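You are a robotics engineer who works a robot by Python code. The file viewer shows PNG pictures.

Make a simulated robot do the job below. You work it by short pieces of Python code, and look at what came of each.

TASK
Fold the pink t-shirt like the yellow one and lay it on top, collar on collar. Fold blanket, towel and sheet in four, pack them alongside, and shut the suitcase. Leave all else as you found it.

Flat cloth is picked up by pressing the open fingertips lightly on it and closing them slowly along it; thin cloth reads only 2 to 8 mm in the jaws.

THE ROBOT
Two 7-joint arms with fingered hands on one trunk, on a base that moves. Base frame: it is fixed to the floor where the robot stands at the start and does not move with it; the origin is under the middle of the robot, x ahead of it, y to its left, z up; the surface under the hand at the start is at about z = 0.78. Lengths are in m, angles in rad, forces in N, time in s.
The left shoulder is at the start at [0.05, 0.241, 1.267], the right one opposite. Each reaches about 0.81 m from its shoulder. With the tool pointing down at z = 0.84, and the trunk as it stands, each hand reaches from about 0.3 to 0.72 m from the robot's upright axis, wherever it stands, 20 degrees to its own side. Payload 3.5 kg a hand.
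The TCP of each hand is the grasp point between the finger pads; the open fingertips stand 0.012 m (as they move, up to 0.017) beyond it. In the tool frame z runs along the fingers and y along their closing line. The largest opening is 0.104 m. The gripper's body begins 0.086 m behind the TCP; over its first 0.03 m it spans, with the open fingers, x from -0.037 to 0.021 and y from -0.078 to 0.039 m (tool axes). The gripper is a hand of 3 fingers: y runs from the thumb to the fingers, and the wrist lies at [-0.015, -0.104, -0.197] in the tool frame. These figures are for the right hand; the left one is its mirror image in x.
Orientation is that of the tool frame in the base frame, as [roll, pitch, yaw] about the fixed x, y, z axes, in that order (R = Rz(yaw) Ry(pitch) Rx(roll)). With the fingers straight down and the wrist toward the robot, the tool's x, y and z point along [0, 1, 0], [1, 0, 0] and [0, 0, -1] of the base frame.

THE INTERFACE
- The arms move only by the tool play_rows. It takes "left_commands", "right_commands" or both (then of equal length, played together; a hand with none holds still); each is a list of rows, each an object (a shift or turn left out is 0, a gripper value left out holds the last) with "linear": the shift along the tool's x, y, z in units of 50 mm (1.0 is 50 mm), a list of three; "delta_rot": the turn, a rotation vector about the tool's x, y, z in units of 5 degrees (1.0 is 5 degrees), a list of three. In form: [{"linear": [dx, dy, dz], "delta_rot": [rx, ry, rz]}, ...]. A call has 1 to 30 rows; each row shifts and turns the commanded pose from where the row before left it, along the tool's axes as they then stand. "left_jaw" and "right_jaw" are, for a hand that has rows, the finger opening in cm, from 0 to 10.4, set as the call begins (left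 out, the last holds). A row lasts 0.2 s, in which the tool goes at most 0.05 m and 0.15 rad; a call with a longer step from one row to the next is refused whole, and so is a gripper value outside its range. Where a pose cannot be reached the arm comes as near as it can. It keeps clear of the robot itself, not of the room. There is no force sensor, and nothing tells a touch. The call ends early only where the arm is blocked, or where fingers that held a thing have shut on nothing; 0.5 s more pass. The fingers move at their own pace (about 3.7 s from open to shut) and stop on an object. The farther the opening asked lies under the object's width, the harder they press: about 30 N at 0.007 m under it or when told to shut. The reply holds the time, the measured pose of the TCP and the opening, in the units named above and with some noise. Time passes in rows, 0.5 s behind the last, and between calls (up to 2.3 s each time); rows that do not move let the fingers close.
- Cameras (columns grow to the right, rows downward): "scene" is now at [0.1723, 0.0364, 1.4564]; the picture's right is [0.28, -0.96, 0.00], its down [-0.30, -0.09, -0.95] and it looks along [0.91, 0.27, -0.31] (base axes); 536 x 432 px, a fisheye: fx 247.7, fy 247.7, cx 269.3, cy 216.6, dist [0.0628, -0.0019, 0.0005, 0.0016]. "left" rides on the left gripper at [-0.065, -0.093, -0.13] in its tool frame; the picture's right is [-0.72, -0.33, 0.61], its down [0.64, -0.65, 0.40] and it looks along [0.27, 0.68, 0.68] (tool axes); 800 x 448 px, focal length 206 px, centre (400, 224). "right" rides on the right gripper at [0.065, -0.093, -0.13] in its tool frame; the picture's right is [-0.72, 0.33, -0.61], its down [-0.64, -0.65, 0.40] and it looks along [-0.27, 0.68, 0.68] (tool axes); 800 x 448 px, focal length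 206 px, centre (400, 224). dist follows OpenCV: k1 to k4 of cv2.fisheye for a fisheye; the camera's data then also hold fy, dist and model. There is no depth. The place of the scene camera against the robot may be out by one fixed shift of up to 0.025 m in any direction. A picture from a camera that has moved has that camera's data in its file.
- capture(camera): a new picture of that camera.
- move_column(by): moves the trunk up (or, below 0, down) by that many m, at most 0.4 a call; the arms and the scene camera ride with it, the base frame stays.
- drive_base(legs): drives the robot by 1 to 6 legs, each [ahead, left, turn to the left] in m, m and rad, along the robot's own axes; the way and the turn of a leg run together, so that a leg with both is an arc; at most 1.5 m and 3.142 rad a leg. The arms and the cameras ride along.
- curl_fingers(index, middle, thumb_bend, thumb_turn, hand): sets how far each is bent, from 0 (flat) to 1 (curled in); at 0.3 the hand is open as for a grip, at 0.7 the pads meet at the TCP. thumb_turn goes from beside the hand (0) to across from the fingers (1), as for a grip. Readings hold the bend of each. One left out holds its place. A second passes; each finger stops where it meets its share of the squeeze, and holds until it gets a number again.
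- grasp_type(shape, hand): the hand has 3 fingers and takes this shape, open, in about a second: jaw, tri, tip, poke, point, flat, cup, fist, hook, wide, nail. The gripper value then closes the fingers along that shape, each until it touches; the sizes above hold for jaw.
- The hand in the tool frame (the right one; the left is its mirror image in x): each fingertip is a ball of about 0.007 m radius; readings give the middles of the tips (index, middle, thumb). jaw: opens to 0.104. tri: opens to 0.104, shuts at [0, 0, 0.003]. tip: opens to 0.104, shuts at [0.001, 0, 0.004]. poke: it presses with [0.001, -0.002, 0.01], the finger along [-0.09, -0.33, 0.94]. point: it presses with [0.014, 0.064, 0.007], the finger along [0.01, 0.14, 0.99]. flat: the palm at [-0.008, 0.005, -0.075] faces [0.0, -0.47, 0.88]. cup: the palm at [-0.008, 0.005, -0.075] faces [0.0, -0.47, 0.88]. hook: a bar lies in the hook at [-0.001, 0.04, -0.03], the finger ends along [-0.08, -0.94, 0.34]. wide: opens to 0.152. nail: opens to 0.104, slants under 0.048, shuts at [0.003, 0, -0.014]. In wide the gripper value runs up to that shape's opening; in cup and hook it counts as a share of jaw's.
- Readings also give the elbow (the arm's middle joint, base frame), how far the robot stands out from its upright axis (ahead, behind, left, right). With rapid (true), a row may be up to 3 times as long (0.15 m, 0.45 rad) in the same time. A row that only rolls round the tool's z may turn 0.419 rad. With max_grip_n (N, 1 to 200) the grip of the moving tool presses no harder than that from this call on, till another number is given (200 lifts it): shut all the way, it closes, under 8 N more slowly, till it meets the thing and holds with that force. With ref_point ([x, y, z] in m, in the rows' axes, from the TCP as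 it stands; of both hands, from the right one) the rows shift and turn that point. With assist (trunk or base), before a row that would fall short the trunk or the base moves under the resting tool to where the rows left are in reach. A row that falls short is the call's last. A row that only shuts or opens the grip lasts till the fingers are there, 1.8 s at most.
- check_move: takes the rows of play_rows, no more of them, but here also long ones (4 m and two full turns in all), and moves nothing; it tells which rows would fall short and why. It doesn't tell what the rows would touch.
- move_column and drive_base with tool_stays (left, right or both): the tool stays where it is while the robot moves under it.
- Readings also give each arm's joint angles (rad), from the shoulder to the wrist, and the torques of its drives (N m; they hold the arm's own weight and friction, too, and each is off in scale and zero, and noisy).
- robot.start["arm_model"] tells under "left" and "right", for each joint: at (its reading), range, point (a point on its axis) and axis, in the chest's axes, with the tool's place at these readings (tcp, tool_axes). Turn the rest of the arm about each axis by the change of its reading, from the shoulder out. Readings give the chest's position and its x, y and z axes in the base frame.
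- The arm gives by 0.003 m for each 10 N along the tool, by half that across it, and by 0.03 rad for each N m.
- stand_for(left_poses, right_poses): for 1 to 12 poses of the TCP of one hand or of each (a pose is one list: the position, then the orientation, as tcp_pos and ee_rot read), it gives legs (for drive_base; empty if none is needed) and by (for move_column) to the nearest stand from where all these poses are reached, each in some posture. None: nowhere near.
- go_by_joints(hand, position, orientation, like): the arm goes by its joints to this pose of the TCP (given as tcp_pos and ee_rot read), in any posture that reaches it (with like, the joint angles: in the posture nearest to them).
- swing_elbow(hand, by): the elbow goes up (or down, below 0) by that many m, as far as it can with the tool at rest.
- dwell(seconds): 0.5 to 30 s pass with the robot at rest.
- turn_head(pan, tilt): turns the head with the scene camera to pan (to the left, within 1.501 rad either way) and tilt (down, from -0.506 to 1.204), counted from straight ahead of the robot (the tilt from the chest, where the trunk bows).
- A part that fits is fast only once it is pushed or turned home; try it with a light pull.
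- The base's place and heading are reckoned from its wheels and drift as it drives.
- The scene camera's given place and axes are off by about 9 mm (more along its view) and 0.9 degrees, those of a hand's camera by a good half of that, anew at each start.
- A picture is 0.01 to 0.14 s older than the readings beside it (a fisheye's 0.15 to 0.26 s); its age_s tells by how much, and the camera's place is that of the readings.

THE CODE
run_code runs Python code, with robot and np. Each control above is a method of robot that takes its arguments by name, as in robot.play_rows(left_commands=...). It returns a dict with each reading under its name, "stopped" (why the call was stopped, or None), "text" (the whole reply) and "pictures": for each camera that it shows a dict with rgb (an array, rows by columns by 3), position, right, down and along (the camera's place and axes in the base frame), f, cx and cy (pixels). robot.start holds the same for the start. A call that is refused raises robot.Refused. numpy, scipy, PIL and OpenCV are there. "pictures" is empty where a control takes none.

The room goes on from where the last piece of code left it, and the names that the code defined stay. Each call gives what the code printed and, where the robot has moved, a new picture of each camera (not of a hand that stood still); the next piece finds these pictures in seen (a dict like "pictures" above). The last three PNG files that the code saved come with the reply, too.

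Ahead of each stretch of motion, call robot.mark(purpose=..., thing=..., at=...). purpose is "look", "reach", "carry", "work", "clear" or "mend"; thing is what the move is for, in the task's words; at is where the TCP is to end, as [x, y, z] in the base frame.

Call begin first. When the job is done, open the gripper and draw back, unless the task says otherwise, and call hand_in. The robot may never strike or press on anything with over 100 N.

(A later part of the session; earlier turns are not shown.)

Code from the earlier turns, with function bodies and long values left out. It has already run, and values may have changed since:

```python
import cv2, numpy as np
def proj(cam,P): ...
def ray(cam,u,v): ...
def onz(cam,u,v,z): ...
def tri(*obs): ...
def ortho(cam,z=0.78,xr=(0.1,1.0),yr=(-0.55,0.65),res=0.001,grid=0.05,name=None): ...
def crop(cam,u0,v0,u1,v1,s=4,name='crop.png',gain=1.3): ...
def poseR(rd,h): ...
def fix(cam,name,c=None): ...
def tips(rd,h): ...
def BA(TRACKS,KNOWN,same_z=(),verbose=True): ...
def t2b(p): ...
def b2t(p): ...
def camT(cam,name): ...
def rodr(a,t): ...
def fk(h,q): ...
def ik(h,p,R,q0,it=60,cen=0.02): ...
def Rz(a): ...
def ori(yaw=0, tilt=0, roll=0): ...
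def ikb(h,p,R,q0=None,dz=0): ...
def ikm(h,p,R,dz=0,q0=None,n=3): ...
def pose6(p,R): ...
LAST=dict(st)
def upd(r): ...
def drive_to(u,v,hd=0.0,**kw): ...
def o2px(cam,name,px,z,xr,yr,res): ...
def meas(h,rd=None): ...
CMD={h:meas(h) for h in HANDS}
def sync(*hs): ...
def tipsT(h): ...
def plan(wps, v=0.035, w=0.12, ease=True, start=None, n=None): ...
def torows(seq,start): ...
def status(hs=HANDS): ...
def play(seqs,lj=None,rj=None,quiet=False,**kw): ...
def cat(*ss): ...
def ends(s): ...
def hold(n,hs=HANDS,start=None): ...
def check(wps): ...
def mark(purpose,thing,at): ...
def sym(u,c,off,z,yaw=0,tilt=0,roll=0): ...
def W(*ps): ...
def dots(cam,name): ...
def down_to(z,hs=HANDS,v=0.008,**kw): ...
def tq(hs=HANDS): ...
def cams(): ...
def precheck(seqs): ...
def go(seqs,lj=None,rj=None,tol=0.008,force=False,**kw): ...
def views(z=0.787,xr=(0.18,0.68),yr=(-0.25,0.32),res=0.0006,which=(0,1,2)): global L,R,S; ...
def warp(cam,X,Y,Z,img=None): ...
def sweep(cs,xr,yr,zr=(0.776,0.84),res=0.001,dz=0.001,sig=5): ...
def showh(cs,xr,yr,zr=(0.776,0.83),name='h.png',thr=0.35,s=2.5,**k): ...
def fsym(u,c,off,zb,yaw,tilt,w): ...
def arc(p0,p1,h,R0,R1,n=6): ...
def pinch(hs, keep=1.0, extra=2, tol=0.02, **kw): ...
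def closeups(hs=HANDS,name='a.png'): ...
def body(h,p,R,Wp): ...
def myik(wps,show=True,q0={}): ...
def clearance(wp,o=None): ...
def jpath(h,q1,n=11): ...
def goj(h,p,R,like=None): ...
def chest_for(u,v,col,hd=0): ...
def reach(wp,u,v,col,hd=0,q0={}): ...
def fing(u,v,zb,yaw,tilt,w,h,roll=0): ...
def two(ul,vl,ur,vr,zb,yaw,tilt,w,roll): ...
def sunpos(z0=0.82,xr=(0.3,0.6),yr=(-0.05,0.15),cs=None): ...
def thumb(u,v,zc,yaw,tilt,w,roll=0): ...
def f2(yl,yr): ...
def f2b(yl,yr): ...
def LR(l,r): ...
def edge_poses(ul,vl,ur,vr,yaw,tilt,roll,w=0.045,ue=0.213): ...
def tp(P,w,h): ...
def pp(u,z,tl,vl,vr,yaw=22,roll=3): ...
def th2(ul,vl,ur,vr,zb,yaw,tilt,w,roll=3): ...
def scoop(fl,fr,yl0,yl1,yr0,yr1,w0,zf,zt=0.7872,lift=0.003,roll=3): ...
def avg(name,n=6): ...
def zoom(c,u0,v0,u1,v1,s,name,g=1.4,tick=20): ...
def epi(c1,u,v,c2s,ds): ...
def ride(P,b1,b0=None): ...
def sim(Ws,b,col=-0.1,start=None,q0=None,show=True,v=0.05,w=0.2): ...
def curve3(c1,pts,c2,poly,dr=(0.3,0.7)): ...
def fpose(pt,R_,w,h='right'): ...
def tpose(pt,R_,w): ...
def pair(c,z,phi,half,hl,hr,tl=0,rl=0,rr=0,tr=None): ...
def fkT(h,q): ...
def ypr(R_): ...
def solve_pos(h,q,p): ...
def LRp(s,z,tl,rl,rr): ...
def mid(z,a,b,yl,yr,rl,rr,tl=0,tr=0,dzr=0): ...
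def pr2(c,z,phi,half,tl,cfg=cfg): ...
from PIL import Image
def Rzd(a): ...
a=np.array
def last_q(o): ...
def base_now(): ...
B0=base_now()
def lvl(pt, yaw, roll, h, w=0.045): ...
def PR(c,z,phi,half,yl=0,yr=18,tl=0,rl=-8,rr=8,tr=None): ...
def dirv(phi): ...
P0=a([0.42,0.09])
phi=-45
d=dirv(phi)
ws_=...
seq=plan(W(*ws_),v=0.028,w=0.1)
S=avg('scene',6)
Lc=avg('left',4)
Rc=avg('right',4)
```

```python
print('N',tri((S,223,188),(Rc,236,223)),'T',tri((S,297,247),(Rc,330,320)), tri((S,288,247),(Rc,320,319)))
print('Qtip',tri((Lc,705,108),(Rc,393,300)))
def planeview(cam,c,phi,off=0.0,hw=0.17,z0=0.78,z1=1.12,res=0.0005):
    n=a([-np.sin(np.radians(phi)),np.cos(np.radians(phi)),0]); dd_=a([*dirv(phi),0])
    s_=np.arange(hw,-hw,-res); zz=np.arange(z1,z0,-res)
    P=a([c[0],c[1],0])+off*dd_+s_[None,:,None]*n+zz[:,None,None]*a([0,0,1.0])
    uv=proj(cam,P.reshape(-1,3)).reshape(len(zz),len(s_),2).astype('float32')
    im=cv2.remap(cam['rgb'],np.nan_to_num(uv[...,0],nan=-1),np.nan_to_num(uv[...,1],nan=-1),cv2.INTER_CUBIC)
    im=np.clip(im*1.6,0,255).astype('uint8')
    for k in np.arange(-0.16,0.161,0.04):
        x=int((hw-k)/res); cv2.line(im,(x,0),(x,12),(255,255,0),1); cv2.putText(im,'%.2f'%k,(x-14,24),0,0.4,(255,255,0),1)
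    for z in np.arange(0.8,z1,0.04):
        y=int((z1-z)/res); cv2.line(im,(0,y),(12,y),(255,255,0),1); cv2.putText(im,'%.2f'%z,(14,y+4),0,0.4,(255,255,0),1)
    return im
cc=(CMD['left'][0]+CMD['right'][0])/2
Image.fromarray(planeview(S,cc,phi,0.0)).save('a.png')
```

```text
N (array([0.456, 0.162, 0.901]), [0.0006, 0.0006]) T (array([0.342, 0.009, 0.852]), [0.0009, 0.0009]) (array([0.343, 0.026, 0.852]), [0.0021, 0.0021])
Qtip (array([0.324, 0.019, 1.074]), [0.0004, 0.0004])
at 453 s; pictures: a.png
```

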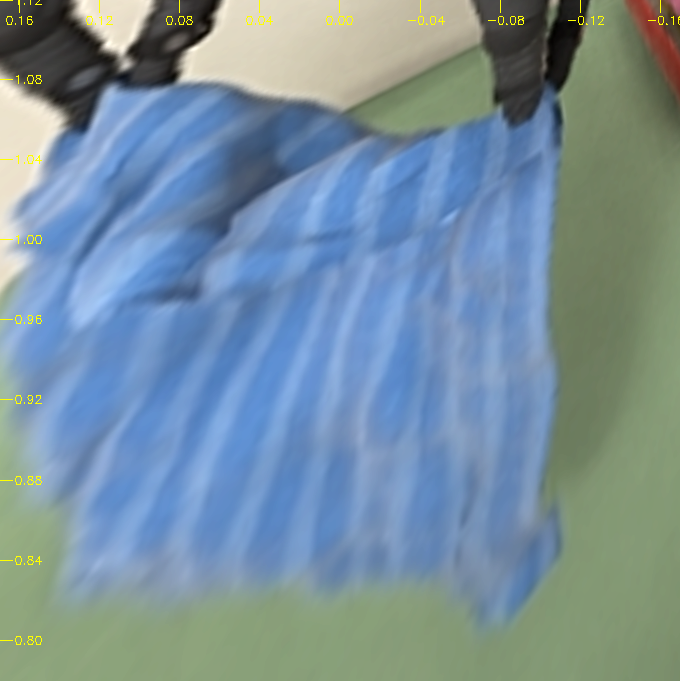

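```python
P0=a([0.415,0.115]); hf=0.102
ws_=[PR(P0+0.012*d,1.035,phi,hf,tl=2),PR(P0+0.06*d,0.987,phi,hf,tl=5),PR(P0+0.125*d,0.927,phi,hf,tl=8),PR(P0+0.185*d,0.872,phi,hf,tl=8)]
o=sim(ws_,B0)
mark('work','sheet',ws_[-1]['right'][0])
go(plan(W(*ws_),v=0.022,w=0.1))
print(LAST['left_fingertips'],LAST['right_fingertips'])
S=avg('scene',6); Lc=avg('left',4); Rc=avg('right',4)
ortho(S,z=0.782,xr=(0.28,0.68),yr=(-0.14,0.28),res=0.0005,grid=0.02,name='a.png');
```

```text
l 88 97 99 91 80 65 33
   r 44 41 40 34 34 34 34
   c 10 10 10 10 10 10 10
t 457.2 rows 16
  left p [0.618 0.057 0.872] err mm [ 0.3  0.4 -0.4] rot err deg [ 0.1 -0.1 -0. ] w 0.0 tips z [0.869 0.866 0.867] bend [0.71, 0.7, 0.7, 1.0]
  right p [ 0.474 -0.088  0.871] err mm [-0.1 -0.3 -0.6] rot err deg [-0.1 -0.1  0.2] w 0.0 tips z [0.869 0.866 0.867] bend [0.71, 0.71, 0.7, 1.0]
[[-0.0041, -0.0011, 0.0027], [0.0109, 0.0059, 0.0054], [0.0062, -0.0066, 0.0026]] [[0.0038, 0.0001, 0.0032], [-0.0118, 0.0018, 0.0038], [-0.0009, -0.0085, 0.003]]
at 457 s; pictures: scene, right, left, a.png
```

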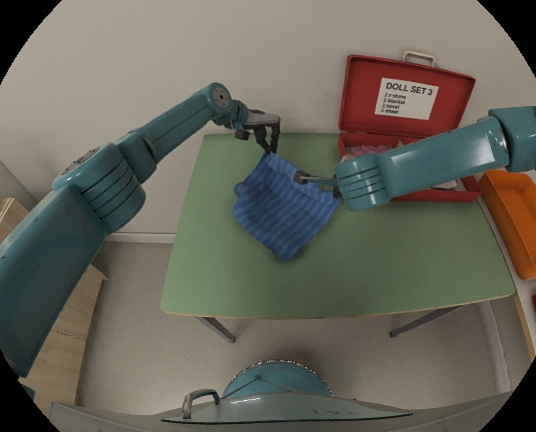

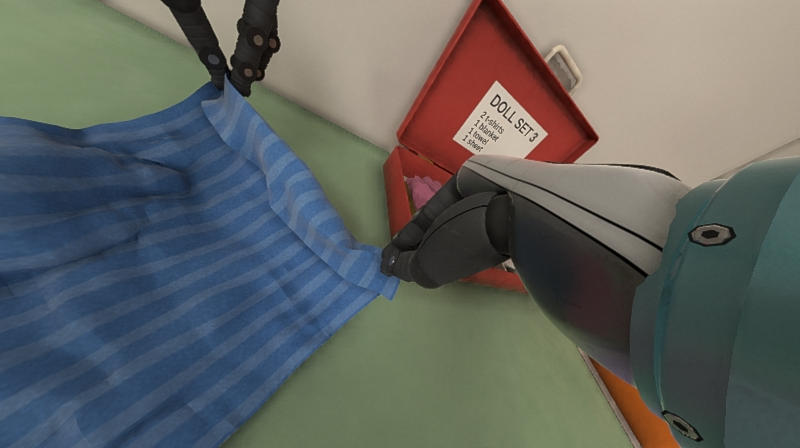

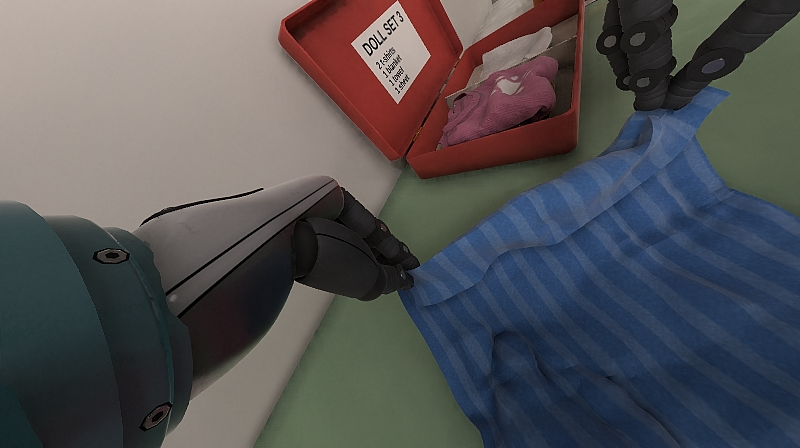

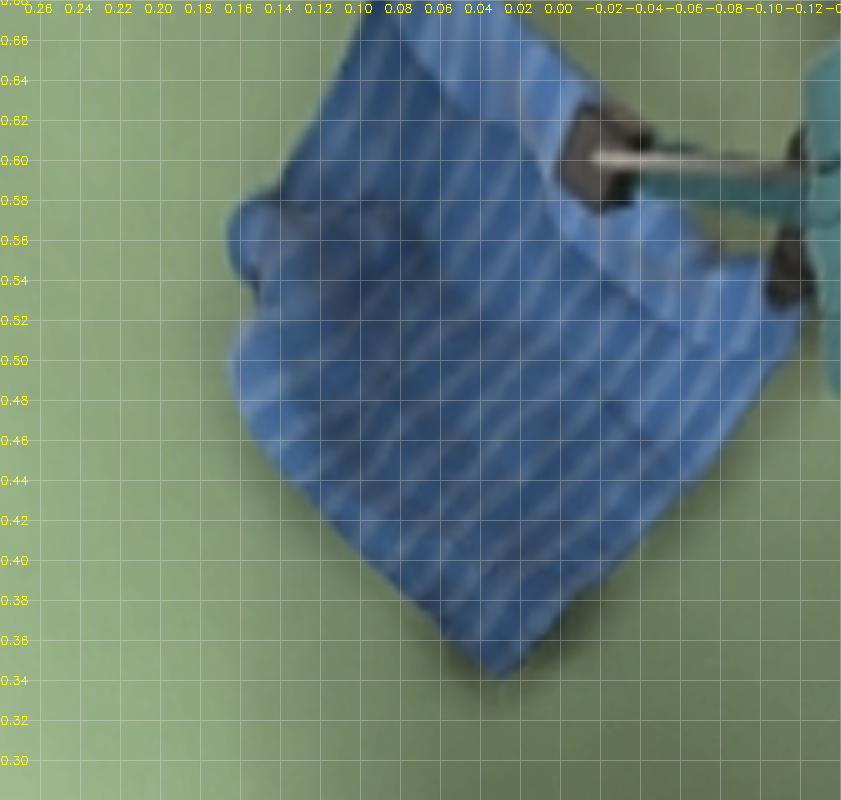

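```python
S=avg('scene',16)
zoom(S,222,145,312,268,10,'s.png',1.9,10)
zoom(Rc,0,80,260,330,4.4,'r.png',2.0,20)
zoom(Lc,400,250,680,448,4.4,'l.png',2.0,20)
```

```text
at 457 s; pictures: s.png, r.png, l.png
```

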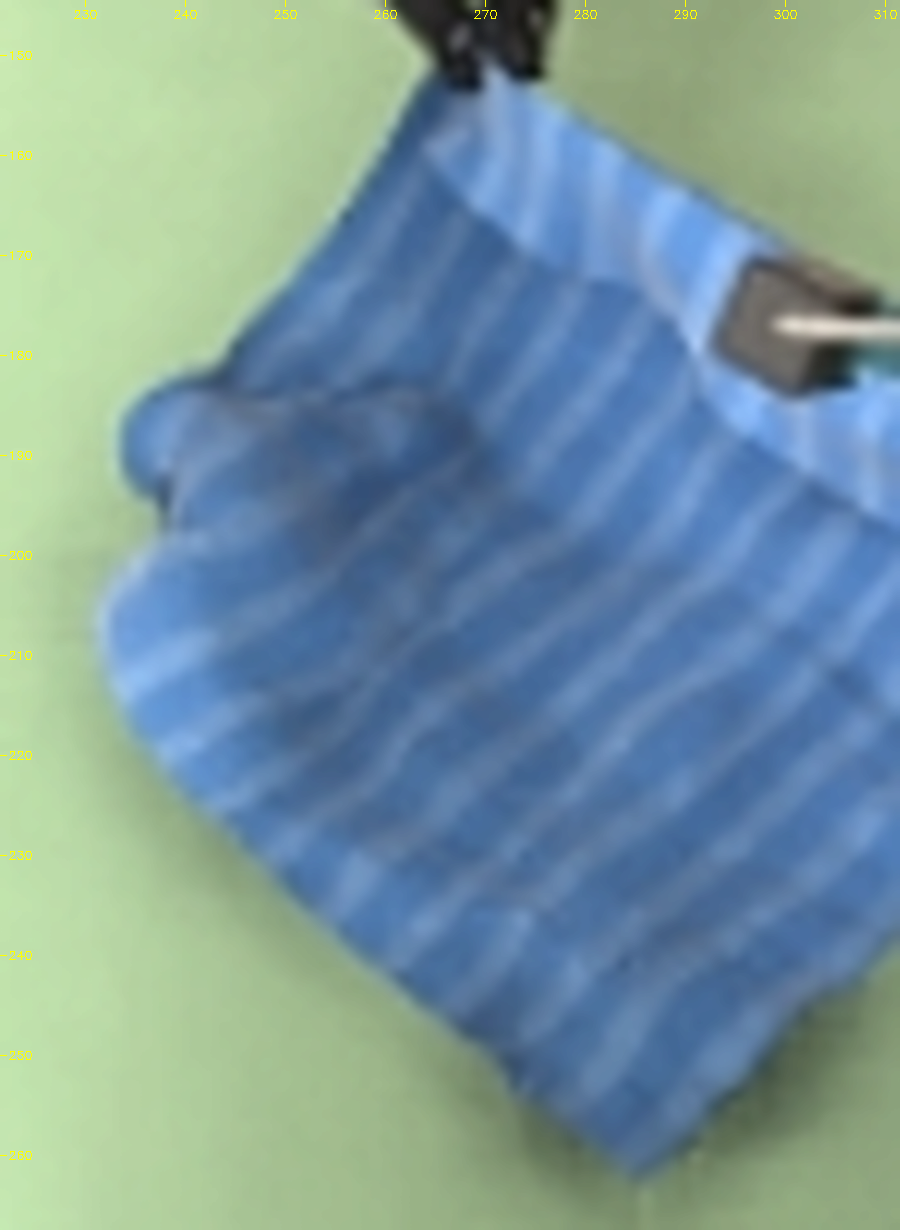

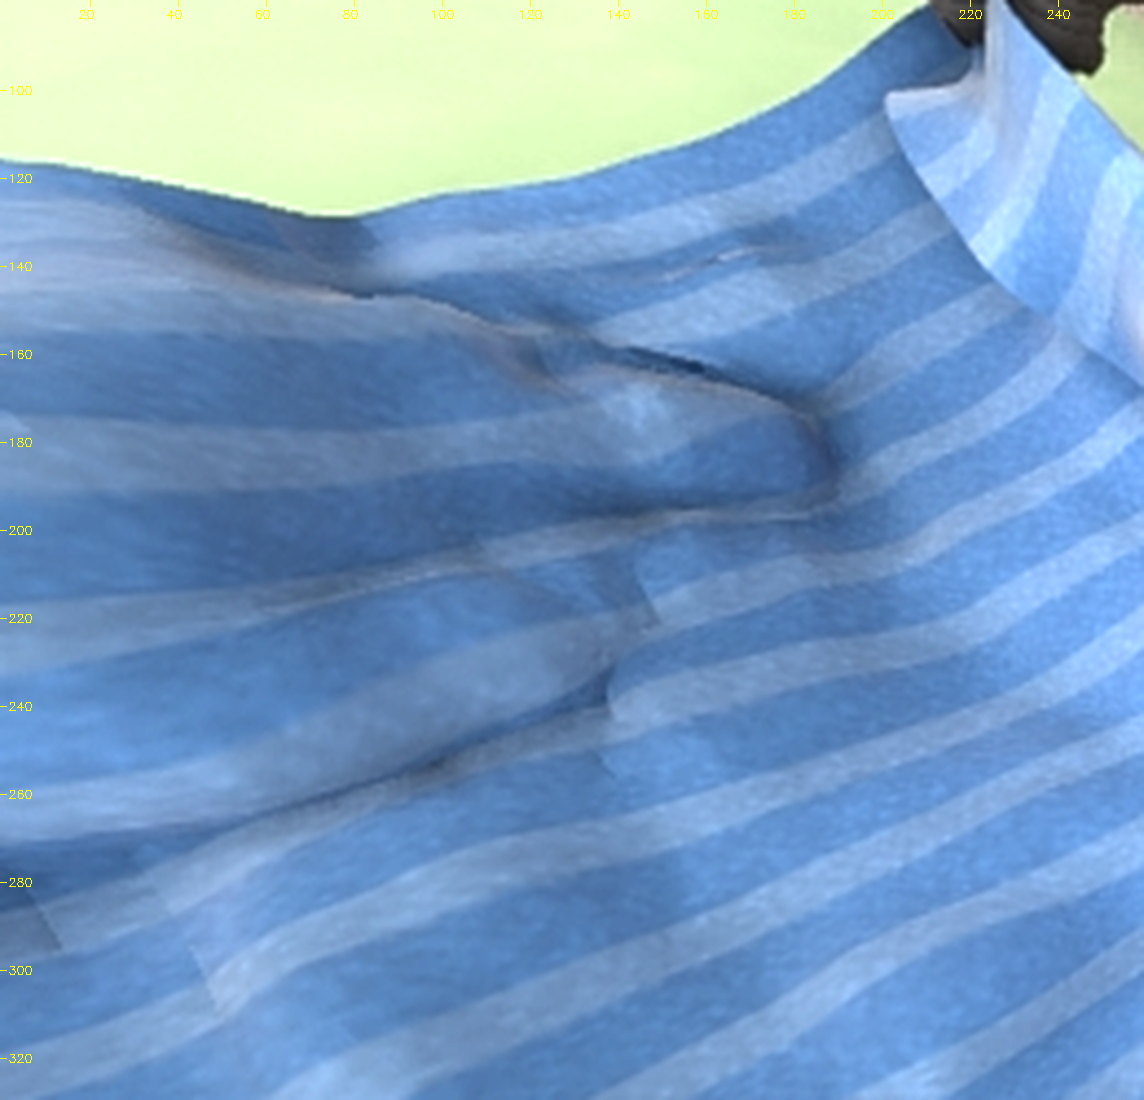

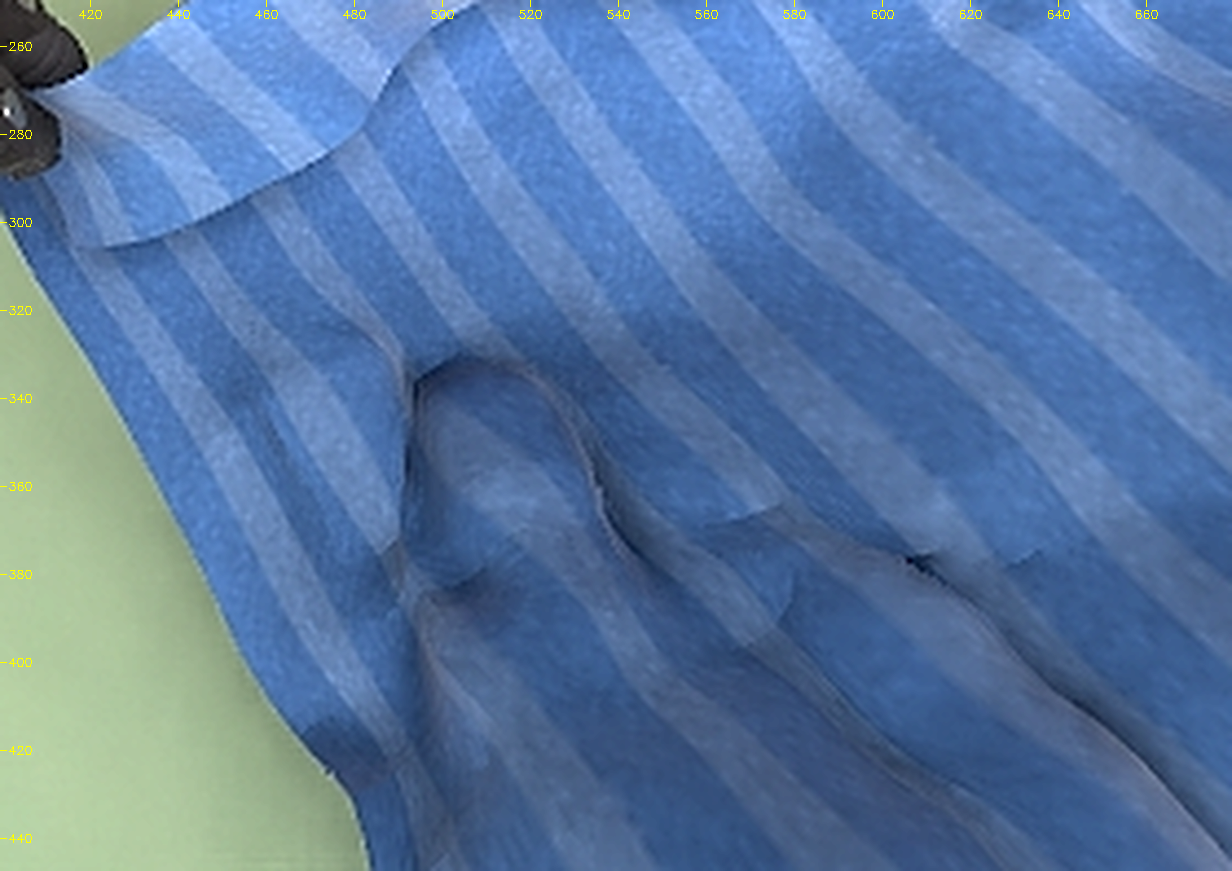

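```python
w=PR(P0+0.15*d,0.868,phi,hf,yl=0,yr=42,tl=0,tr=-2)
o=sim([w],B0)
# where would the corner show?
def camat(P,h):
    p,R_=P; off=a([0.065 if h=='right' else -0.065,-0.093,-0.13]); c=dict(Rc if h=='right' else Lc)
    R0=CMD[h][1]; 
    for k in('right','down','along'): c[k]=R_@R0.T@c[k]
    c['position']=p+R_@off
    return c
for h in('left','right'):
    print(h,[proj(camat(w[h],h),a(p)) for p in [(0.50,0.165,0.79),(0.56,0.16,0.79),(0.45,0.145,0.785),(0.52,0.2,0.78)]])
```

```text
l 43 47 50
   r 37 36 34
   c 12 13 14
left [array([535.868, 447.118]), array([452.547, 389.84 ]), array([644.2  , 462.642]), array([497.857, 485.969])]
right [array([195.811, 135.863]), array([246.433, 118.077]), array([167.163, 176.895]), array([182.893, 115.015])]
at 457 s; pictures: none, as the robot has not moved
```

```python
w=PR(P0+0.155*d,0.87,phi,hf,yl=0,yr=32,tl=0,tr=0)
mark('look','sheet',w['right'][0])
go(plan(W(w),v=0.02,w=0.09))
S=avg('scene',8); Lc=avg('left',6); Rc=avg('right',6)
zoom(Rc,0,70,300,330,4,'r.png',2.0,20)
zoom(Lc,400,280,680,448,4.4,'l.png',2.0,20)
zoom(S,222,145,312,268,9,'s.png',1.9,10)
```

```text
t 459.2 rows 6
  left p [0.597 0.078 0.87 ] err mm [-0.1  0.5  0.3] rot err deg [ 0.  -0.1  0.1] w 0.0 tips z [0.868 0.864 0.867] bend [0.71, 0.7, 0.7, 1.0]
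  right p [ 0.453 -0.067  0.87 ] err mm [ 0.  -0.6  0.2] rot err deg [ 0.1 -0.2  0.2] w 0.0 tips z [0.868 0.865 0.867] bend [0.71, 0.71, 0.7, 1.0]
at 459 s; pictures: scene, right, left, r.png, l.png, s.png
```

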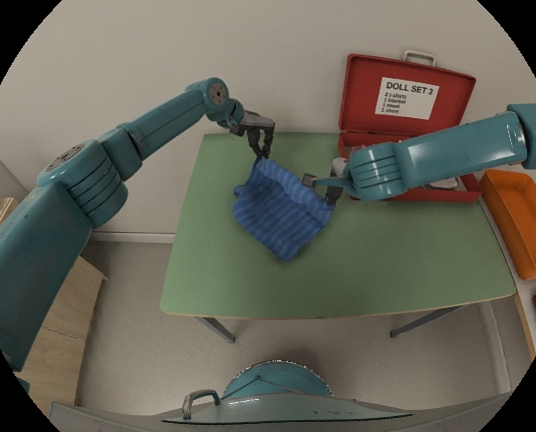

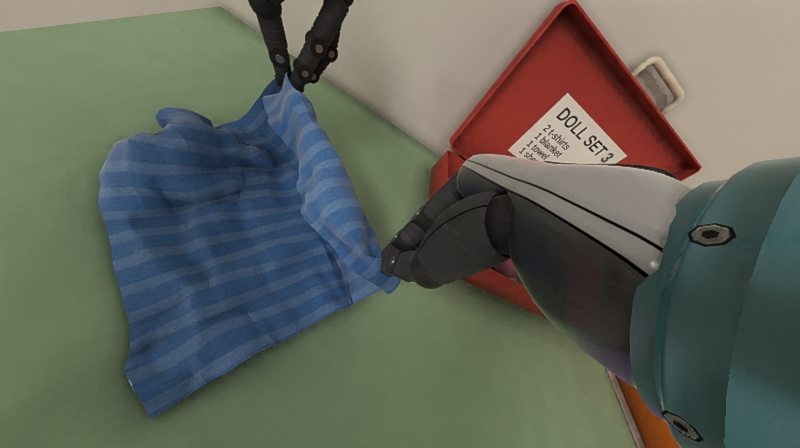

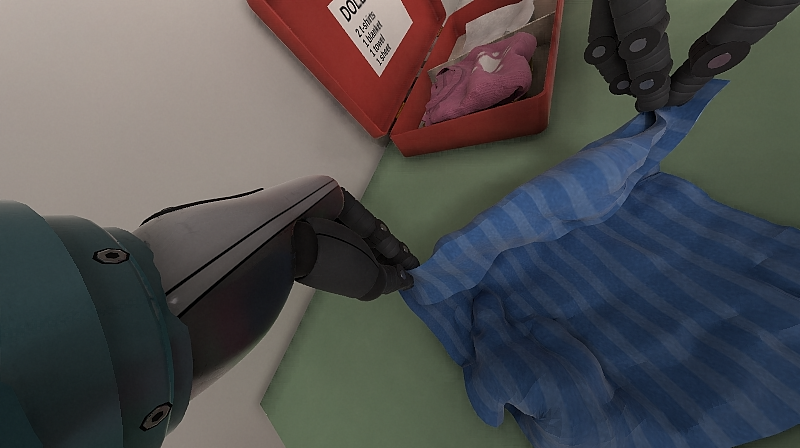

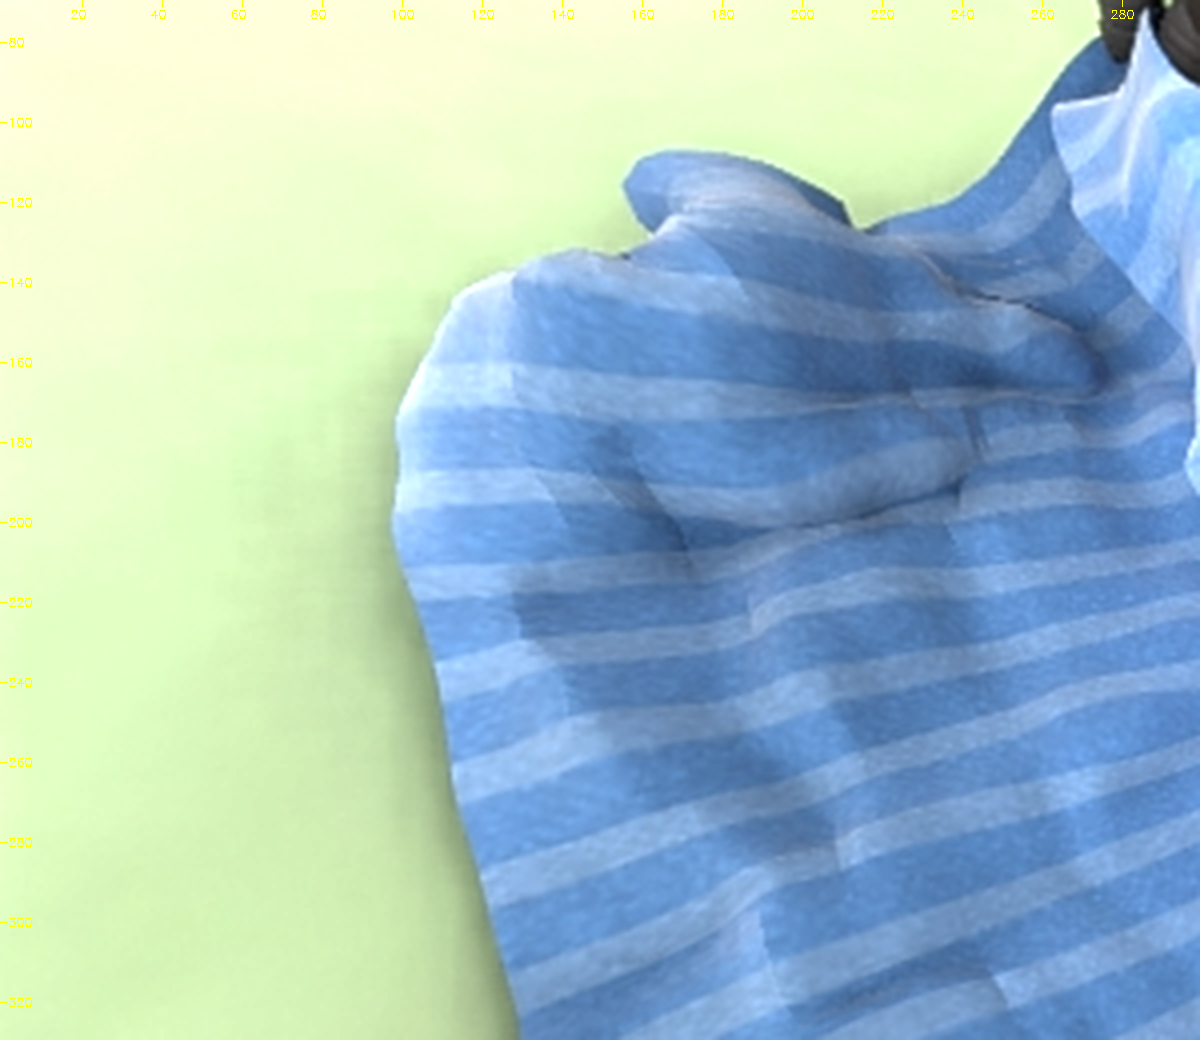

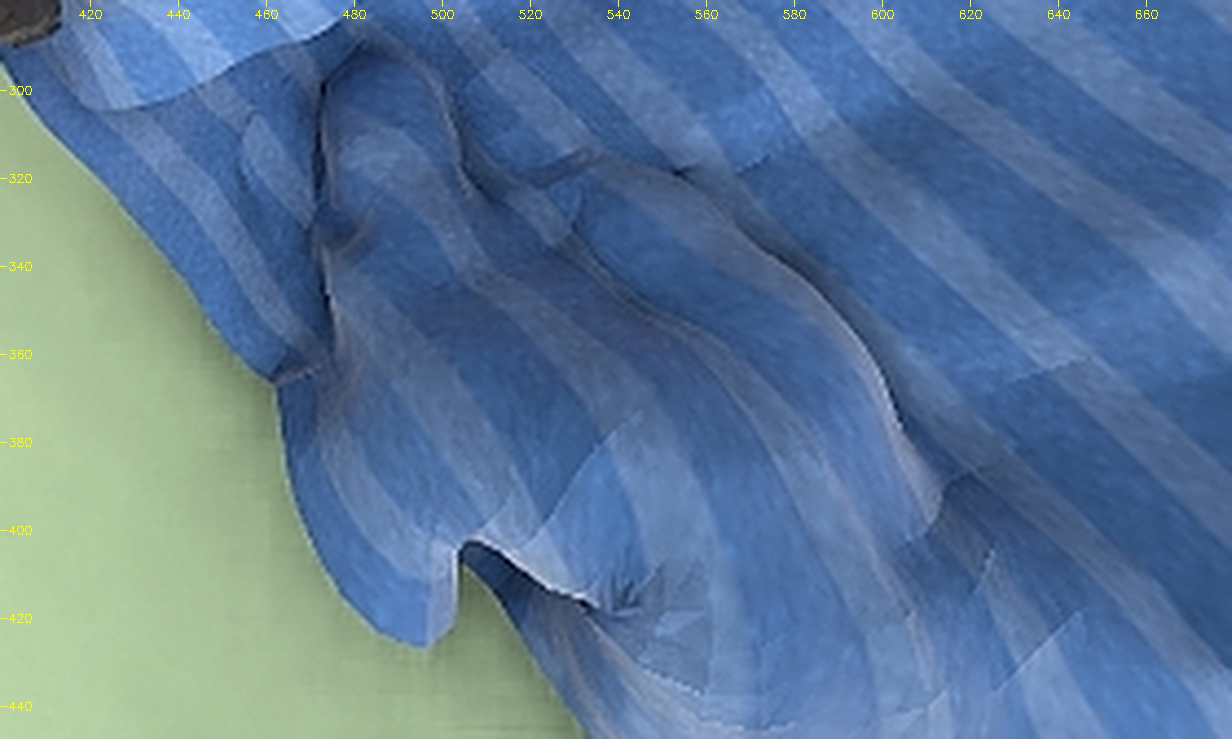

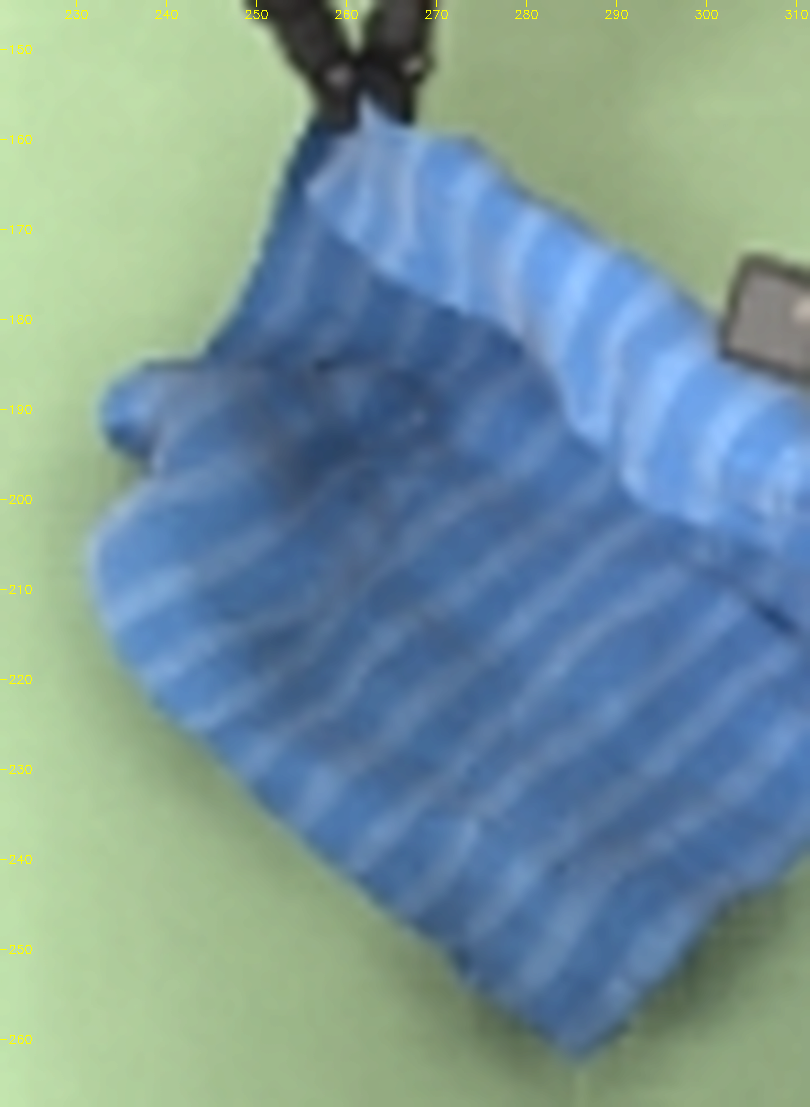

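```python
wsA=[PR((0.535,0.02),0.95,-38,hf,yl=0,yr=22,tl=4),PR((0.57,0.04),1.04,-16,hf,yl=-4,yr=14,tl=10),PR((0.595,0.05),1.065,0,hf,yl=-8,yr=10,tl=14)]
wsB=[PR((0.58,0.05),1.02,0,hf,yl=-8,yr=10,tl=13),PR((0.53,0.05),0.965,0,hf,yl=-8,yr=10,tl=10),PR((0.44,0.05),0.88,0,hf,yl=-8,yr=10,tl=5),PR((0.375,0.05),0.82,0,hf,yl=-8,yr=10,tl=1),PR((0.35,0.05),0.80,0,hf,yl=-8,yr=10,tl=0)]
o=sim(wsA+wsB,B0)
```

```text
l 62 73 83 90 94 97 86 72 61 51 43 37 32
   r 41 44 47 48 51 49 46 45 44 43 41 38 33
   c 12 11 11 10 11 11 10 10 10 10 10 10 10
at 459 s; pictures: none, as the robot has not moved
```

```python
mark('mend','sheet',wsB[-1]['right'][0])
sA=plan(W(*wsA),v=0.03,w=0.11)
sB=plan(W(*wsB),v=0.028,w=0.11,start=ends(sA))
go(cat(sA,sB))
S=avg('scene',8); Lc=avg('left',5); Rc=avg('right',5)
ortho(S,z=0.782,xr=(0.28,0.70),yr=(-0.14,0.24),res=0.0005,grid=0.02,name='a.png');
```

```text
t 464.9 rows 27
  left p [0.35  0.153 0.799] err mm [ 0.1  0.6 -0.8] rot err deg [-0.1 -0.1  0.1] w 0.0 tips z [0.797 0.792 0.796] bend [0.71, 0.7, 0.7, 1.0]
  right p [ 0.35  -0.052  0.8  ] err mm [ 0.2 -0.3 -0.2] rot err deg [ 0.  -0.1 -0.1] w 0.0 tips z [0.797 0.794 0.797] bend [0.71, 0.71, 0.7, 1.0]
at 465 s; pictures: scene, right, left, a.png
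```

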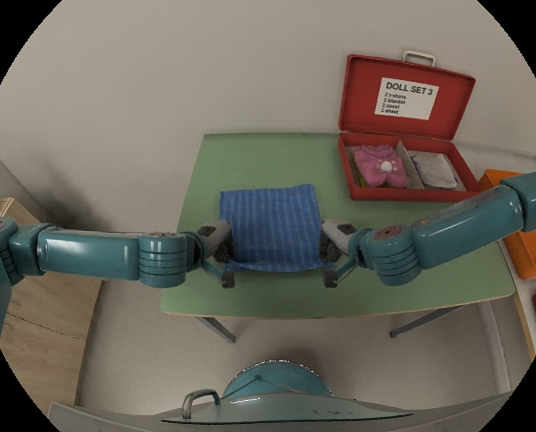

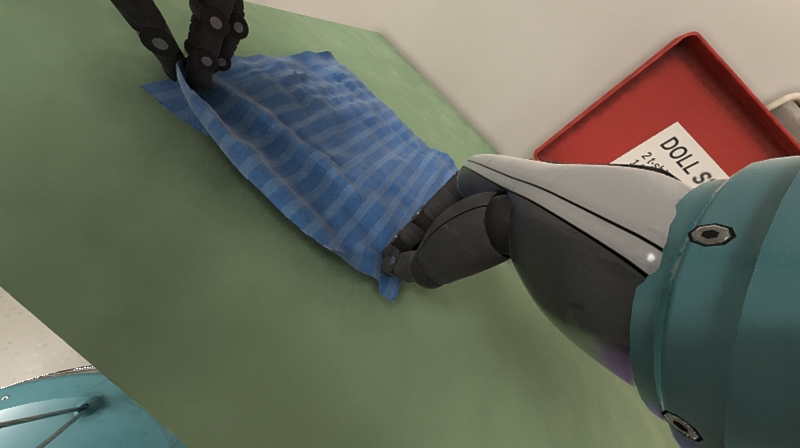

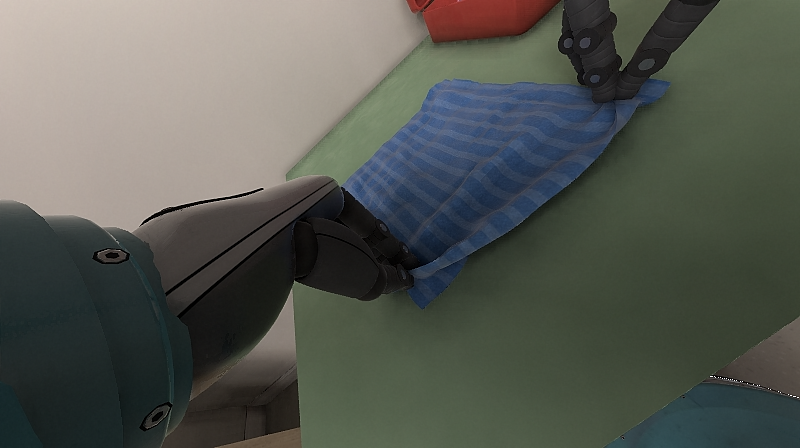

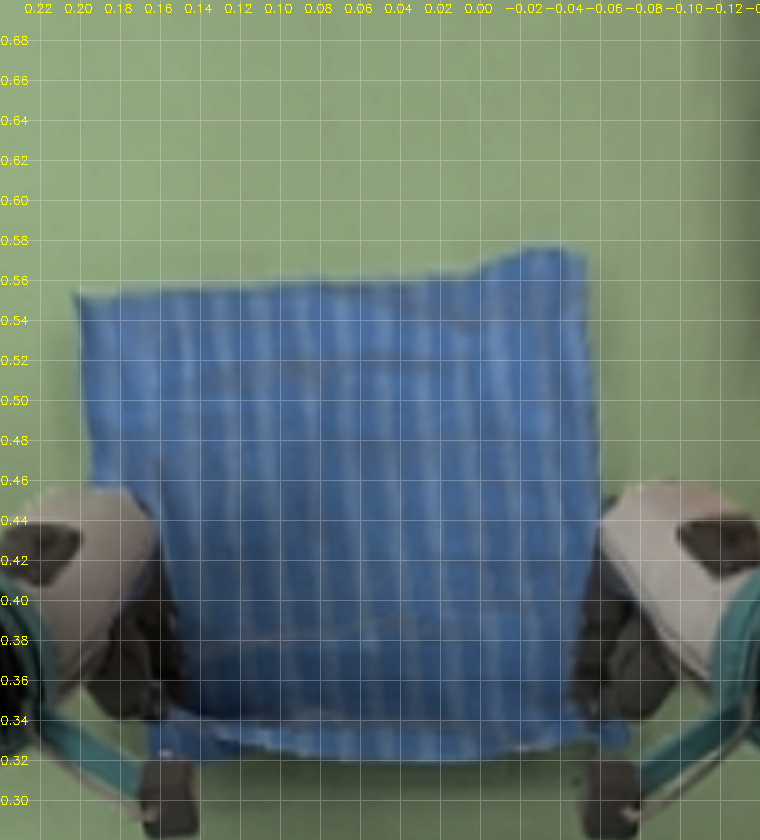

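```python
zoom(Rc,130,40,430,310,4,'r.png',2.0,20)
zoom(Lc,390,70,690,320,4,'l.png',2.0,20)
zoom(S,210,175,340,285,8,'s.png',1.9,10)
```

```text
at 465 s; pictures: r.png, l.png, s.png
```

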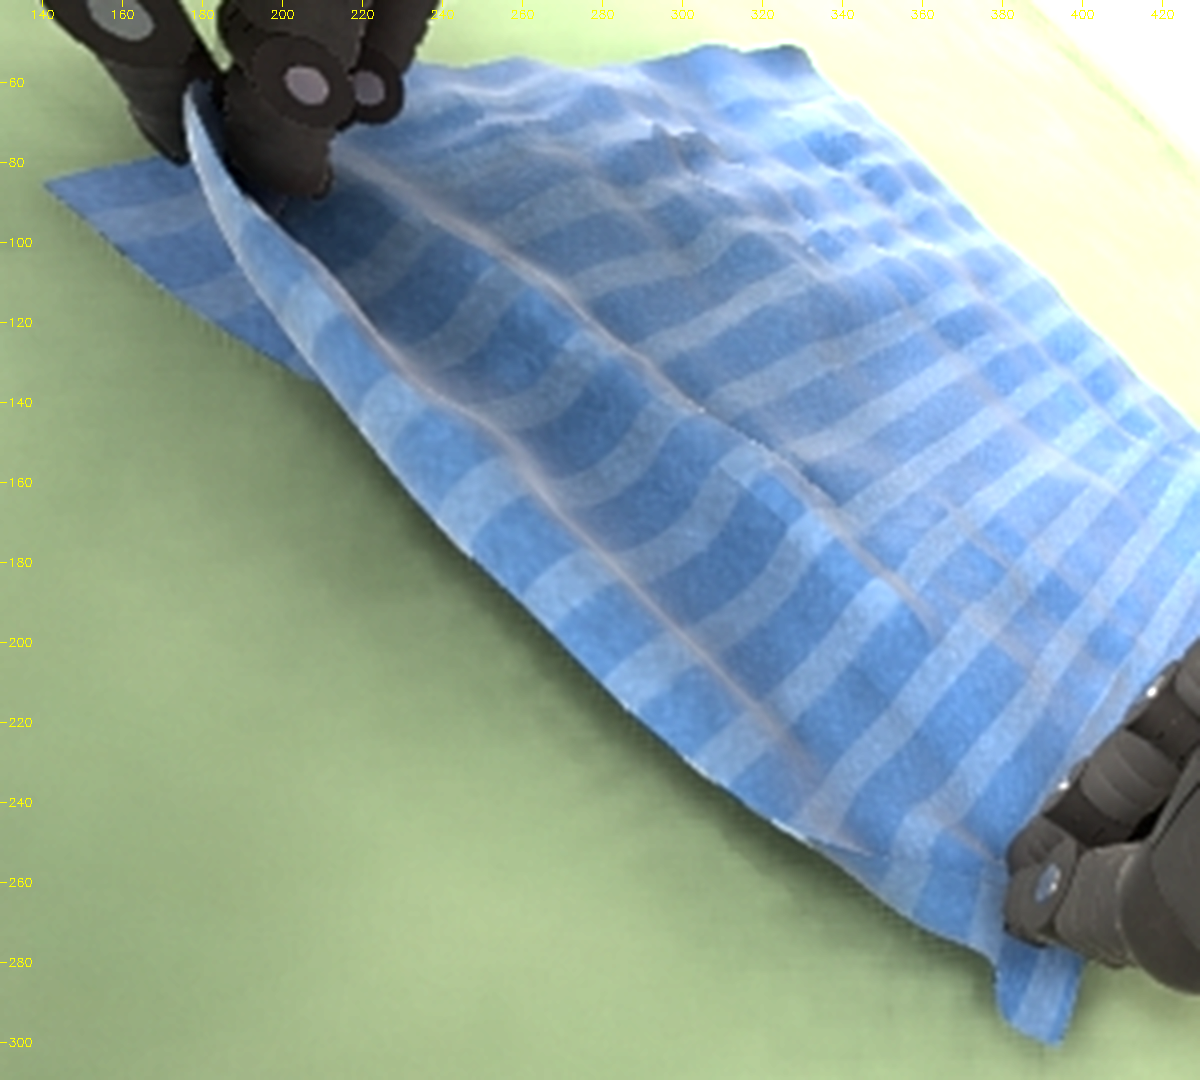

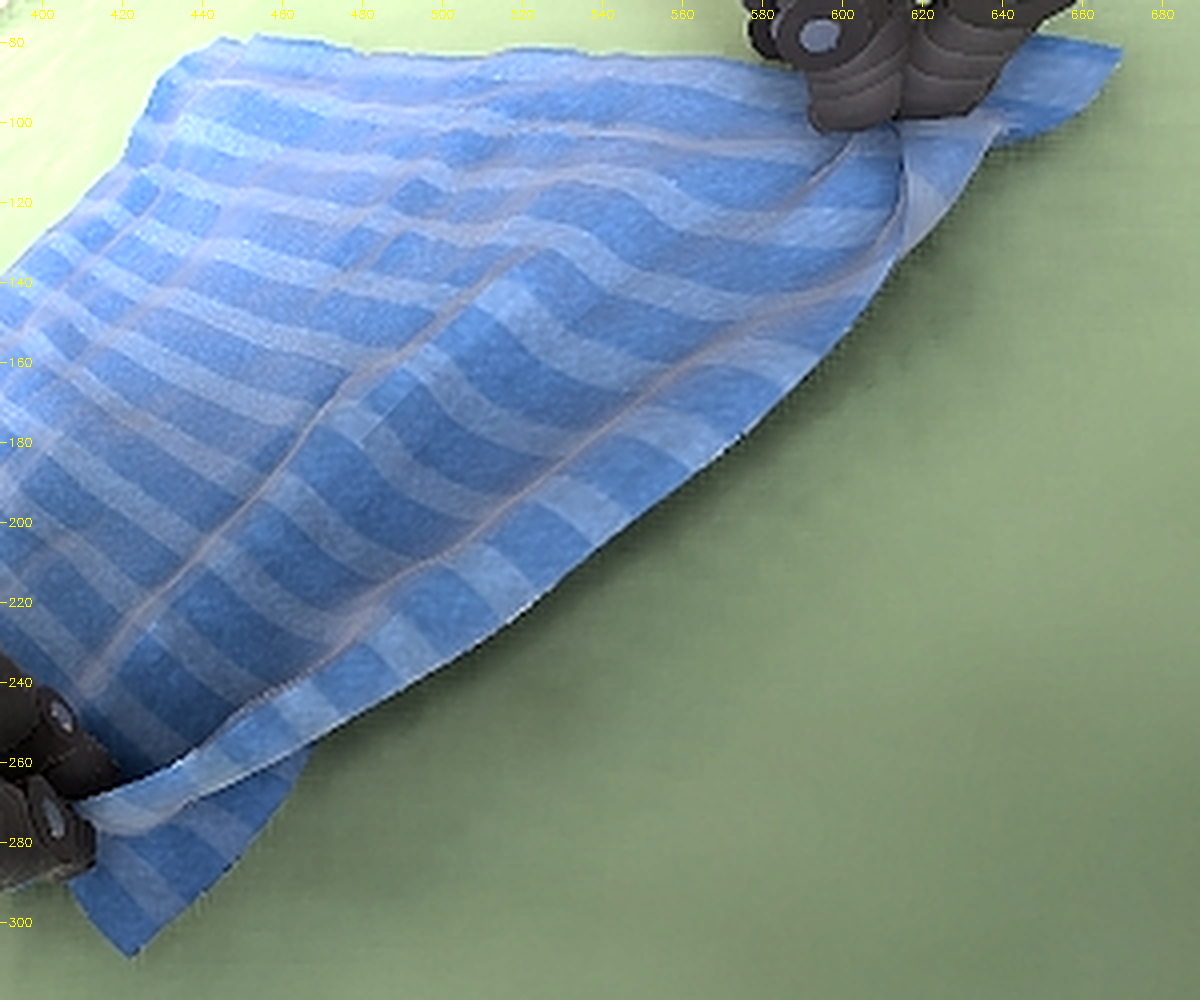

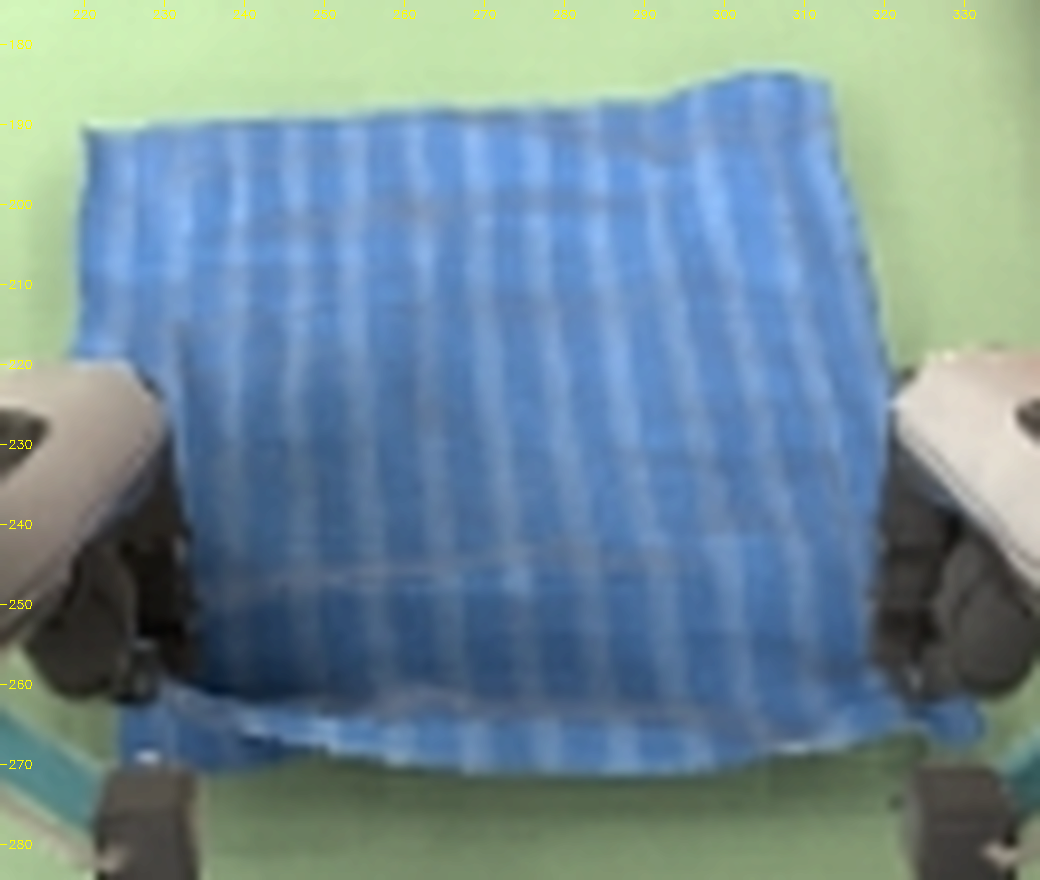

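```python
mark('work','sheet',[0.325,-0.06,0.792])
w0=PR((0.35,0.05),0.7918,0,0.103,yl=-8,yr=10)
go(plan(W(w0),n=2),tol=0.012)
w1=PR((0.322,0.05),0.7918,0,0.110,yl=-6,yr=8)
go(plan(W(w1),n=9,ease=False),lj=5.4,rj=5.4,tol=0.012)
S=avg('scene',6); Lc=avg('left',4); Rc=avg('right',4)
ortho(S,z=0.782,xr=(0.24,0.62),yr=(-0.14,0.24),res=0.0005,grid=0.02,name='a.png');
```

```text
t 465.8 rows 2
  left p [0.351 0.153 0.795] err mm [ 0.6 -0.4  3.5] rot err deg [-0.2 -0.3  0.1] w 0.0 tips z [0.793 0.788 0.792] bend [0.71, 0.7, 0.7, 1.0]
  right p [ 0.35  -0.053  0.794] err mm [0.4 0.1 2. ] rot err deg [ 0.1 -0.2 -0. ] w 0.0 tips z [0.791 0.788 0.791] bend [0.71, 0.71, 0.7, 1.0]
t 468.0 rows 9
  left p [0.323 0.16  0.793] err mm [0.8 0.4 1.7] rot err deg [-0.2 -0.7 -0.1] w 0.0522 tips z [0.792 0.788 0.791] bend [0.49, 0.49, 0.5, 1.0]
  right p [ 0.324 -0.061  0.793] err mm [ 1.8 -0.7  1.4] rot err deg [ 0.1 -0.7 -0.1] w 0.0529 tips z [0.79  0.788 0.79 ] bend [0.5, 0.5, 0.5, 1.0]
at 468 s; pictures: scene, right, left, a.png
```

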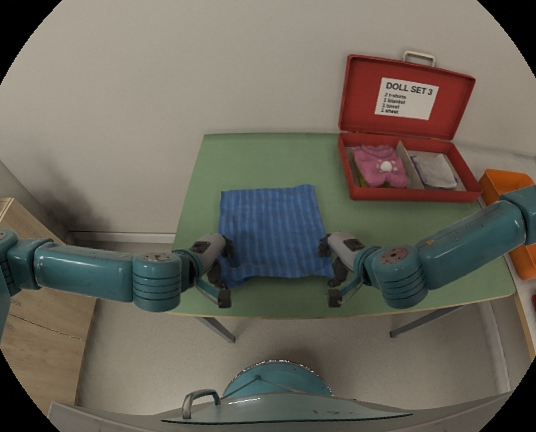

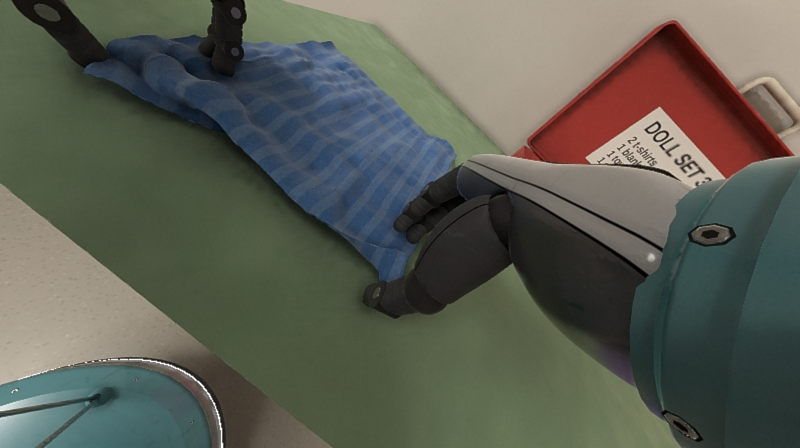

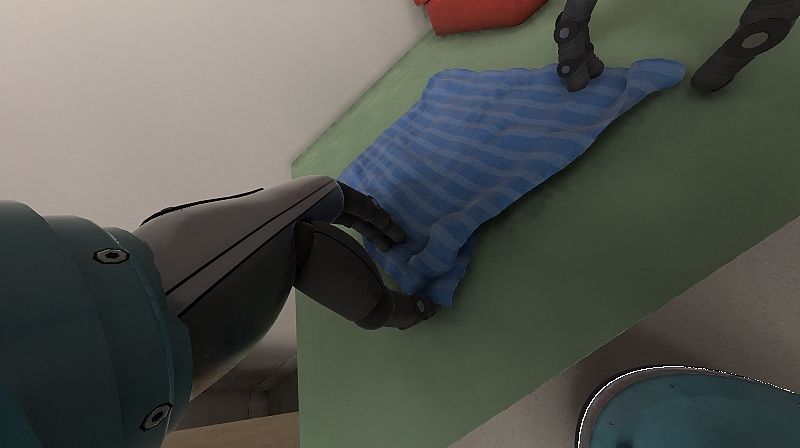

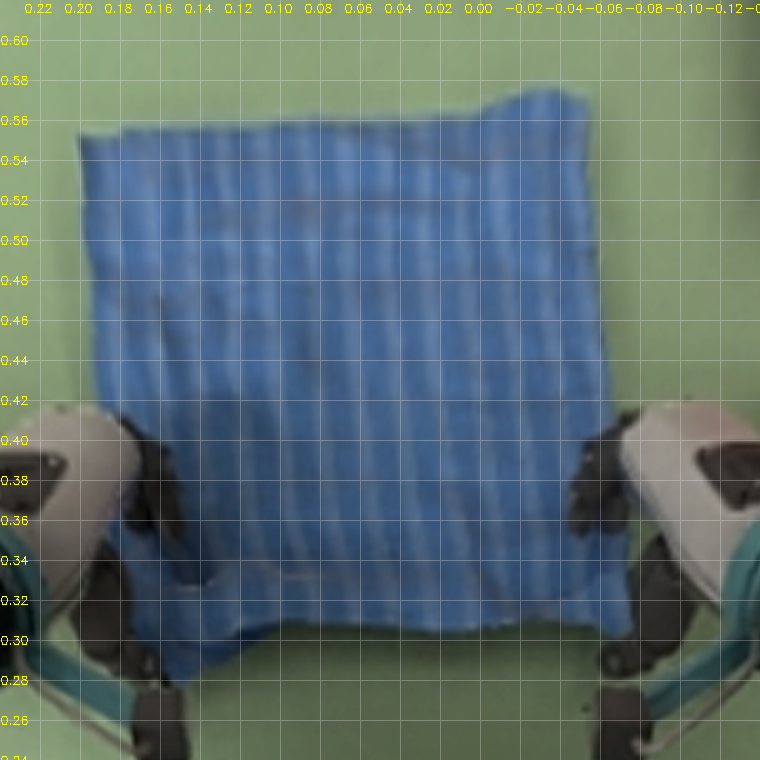

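```python
Lc=avg('left',8); Rc=avg('right',8)
zoom(Rc,70,25,430,310,3.5,'r.png',2.0,20)
zoom(Lc,370,45,730,320,3.5,'l.png',2.0,20)
zoom(S,205,235,345,300,8,'s.png',1.9,10)
```

```text
at 468 s; pictures: r.png, l.png, s.png
```

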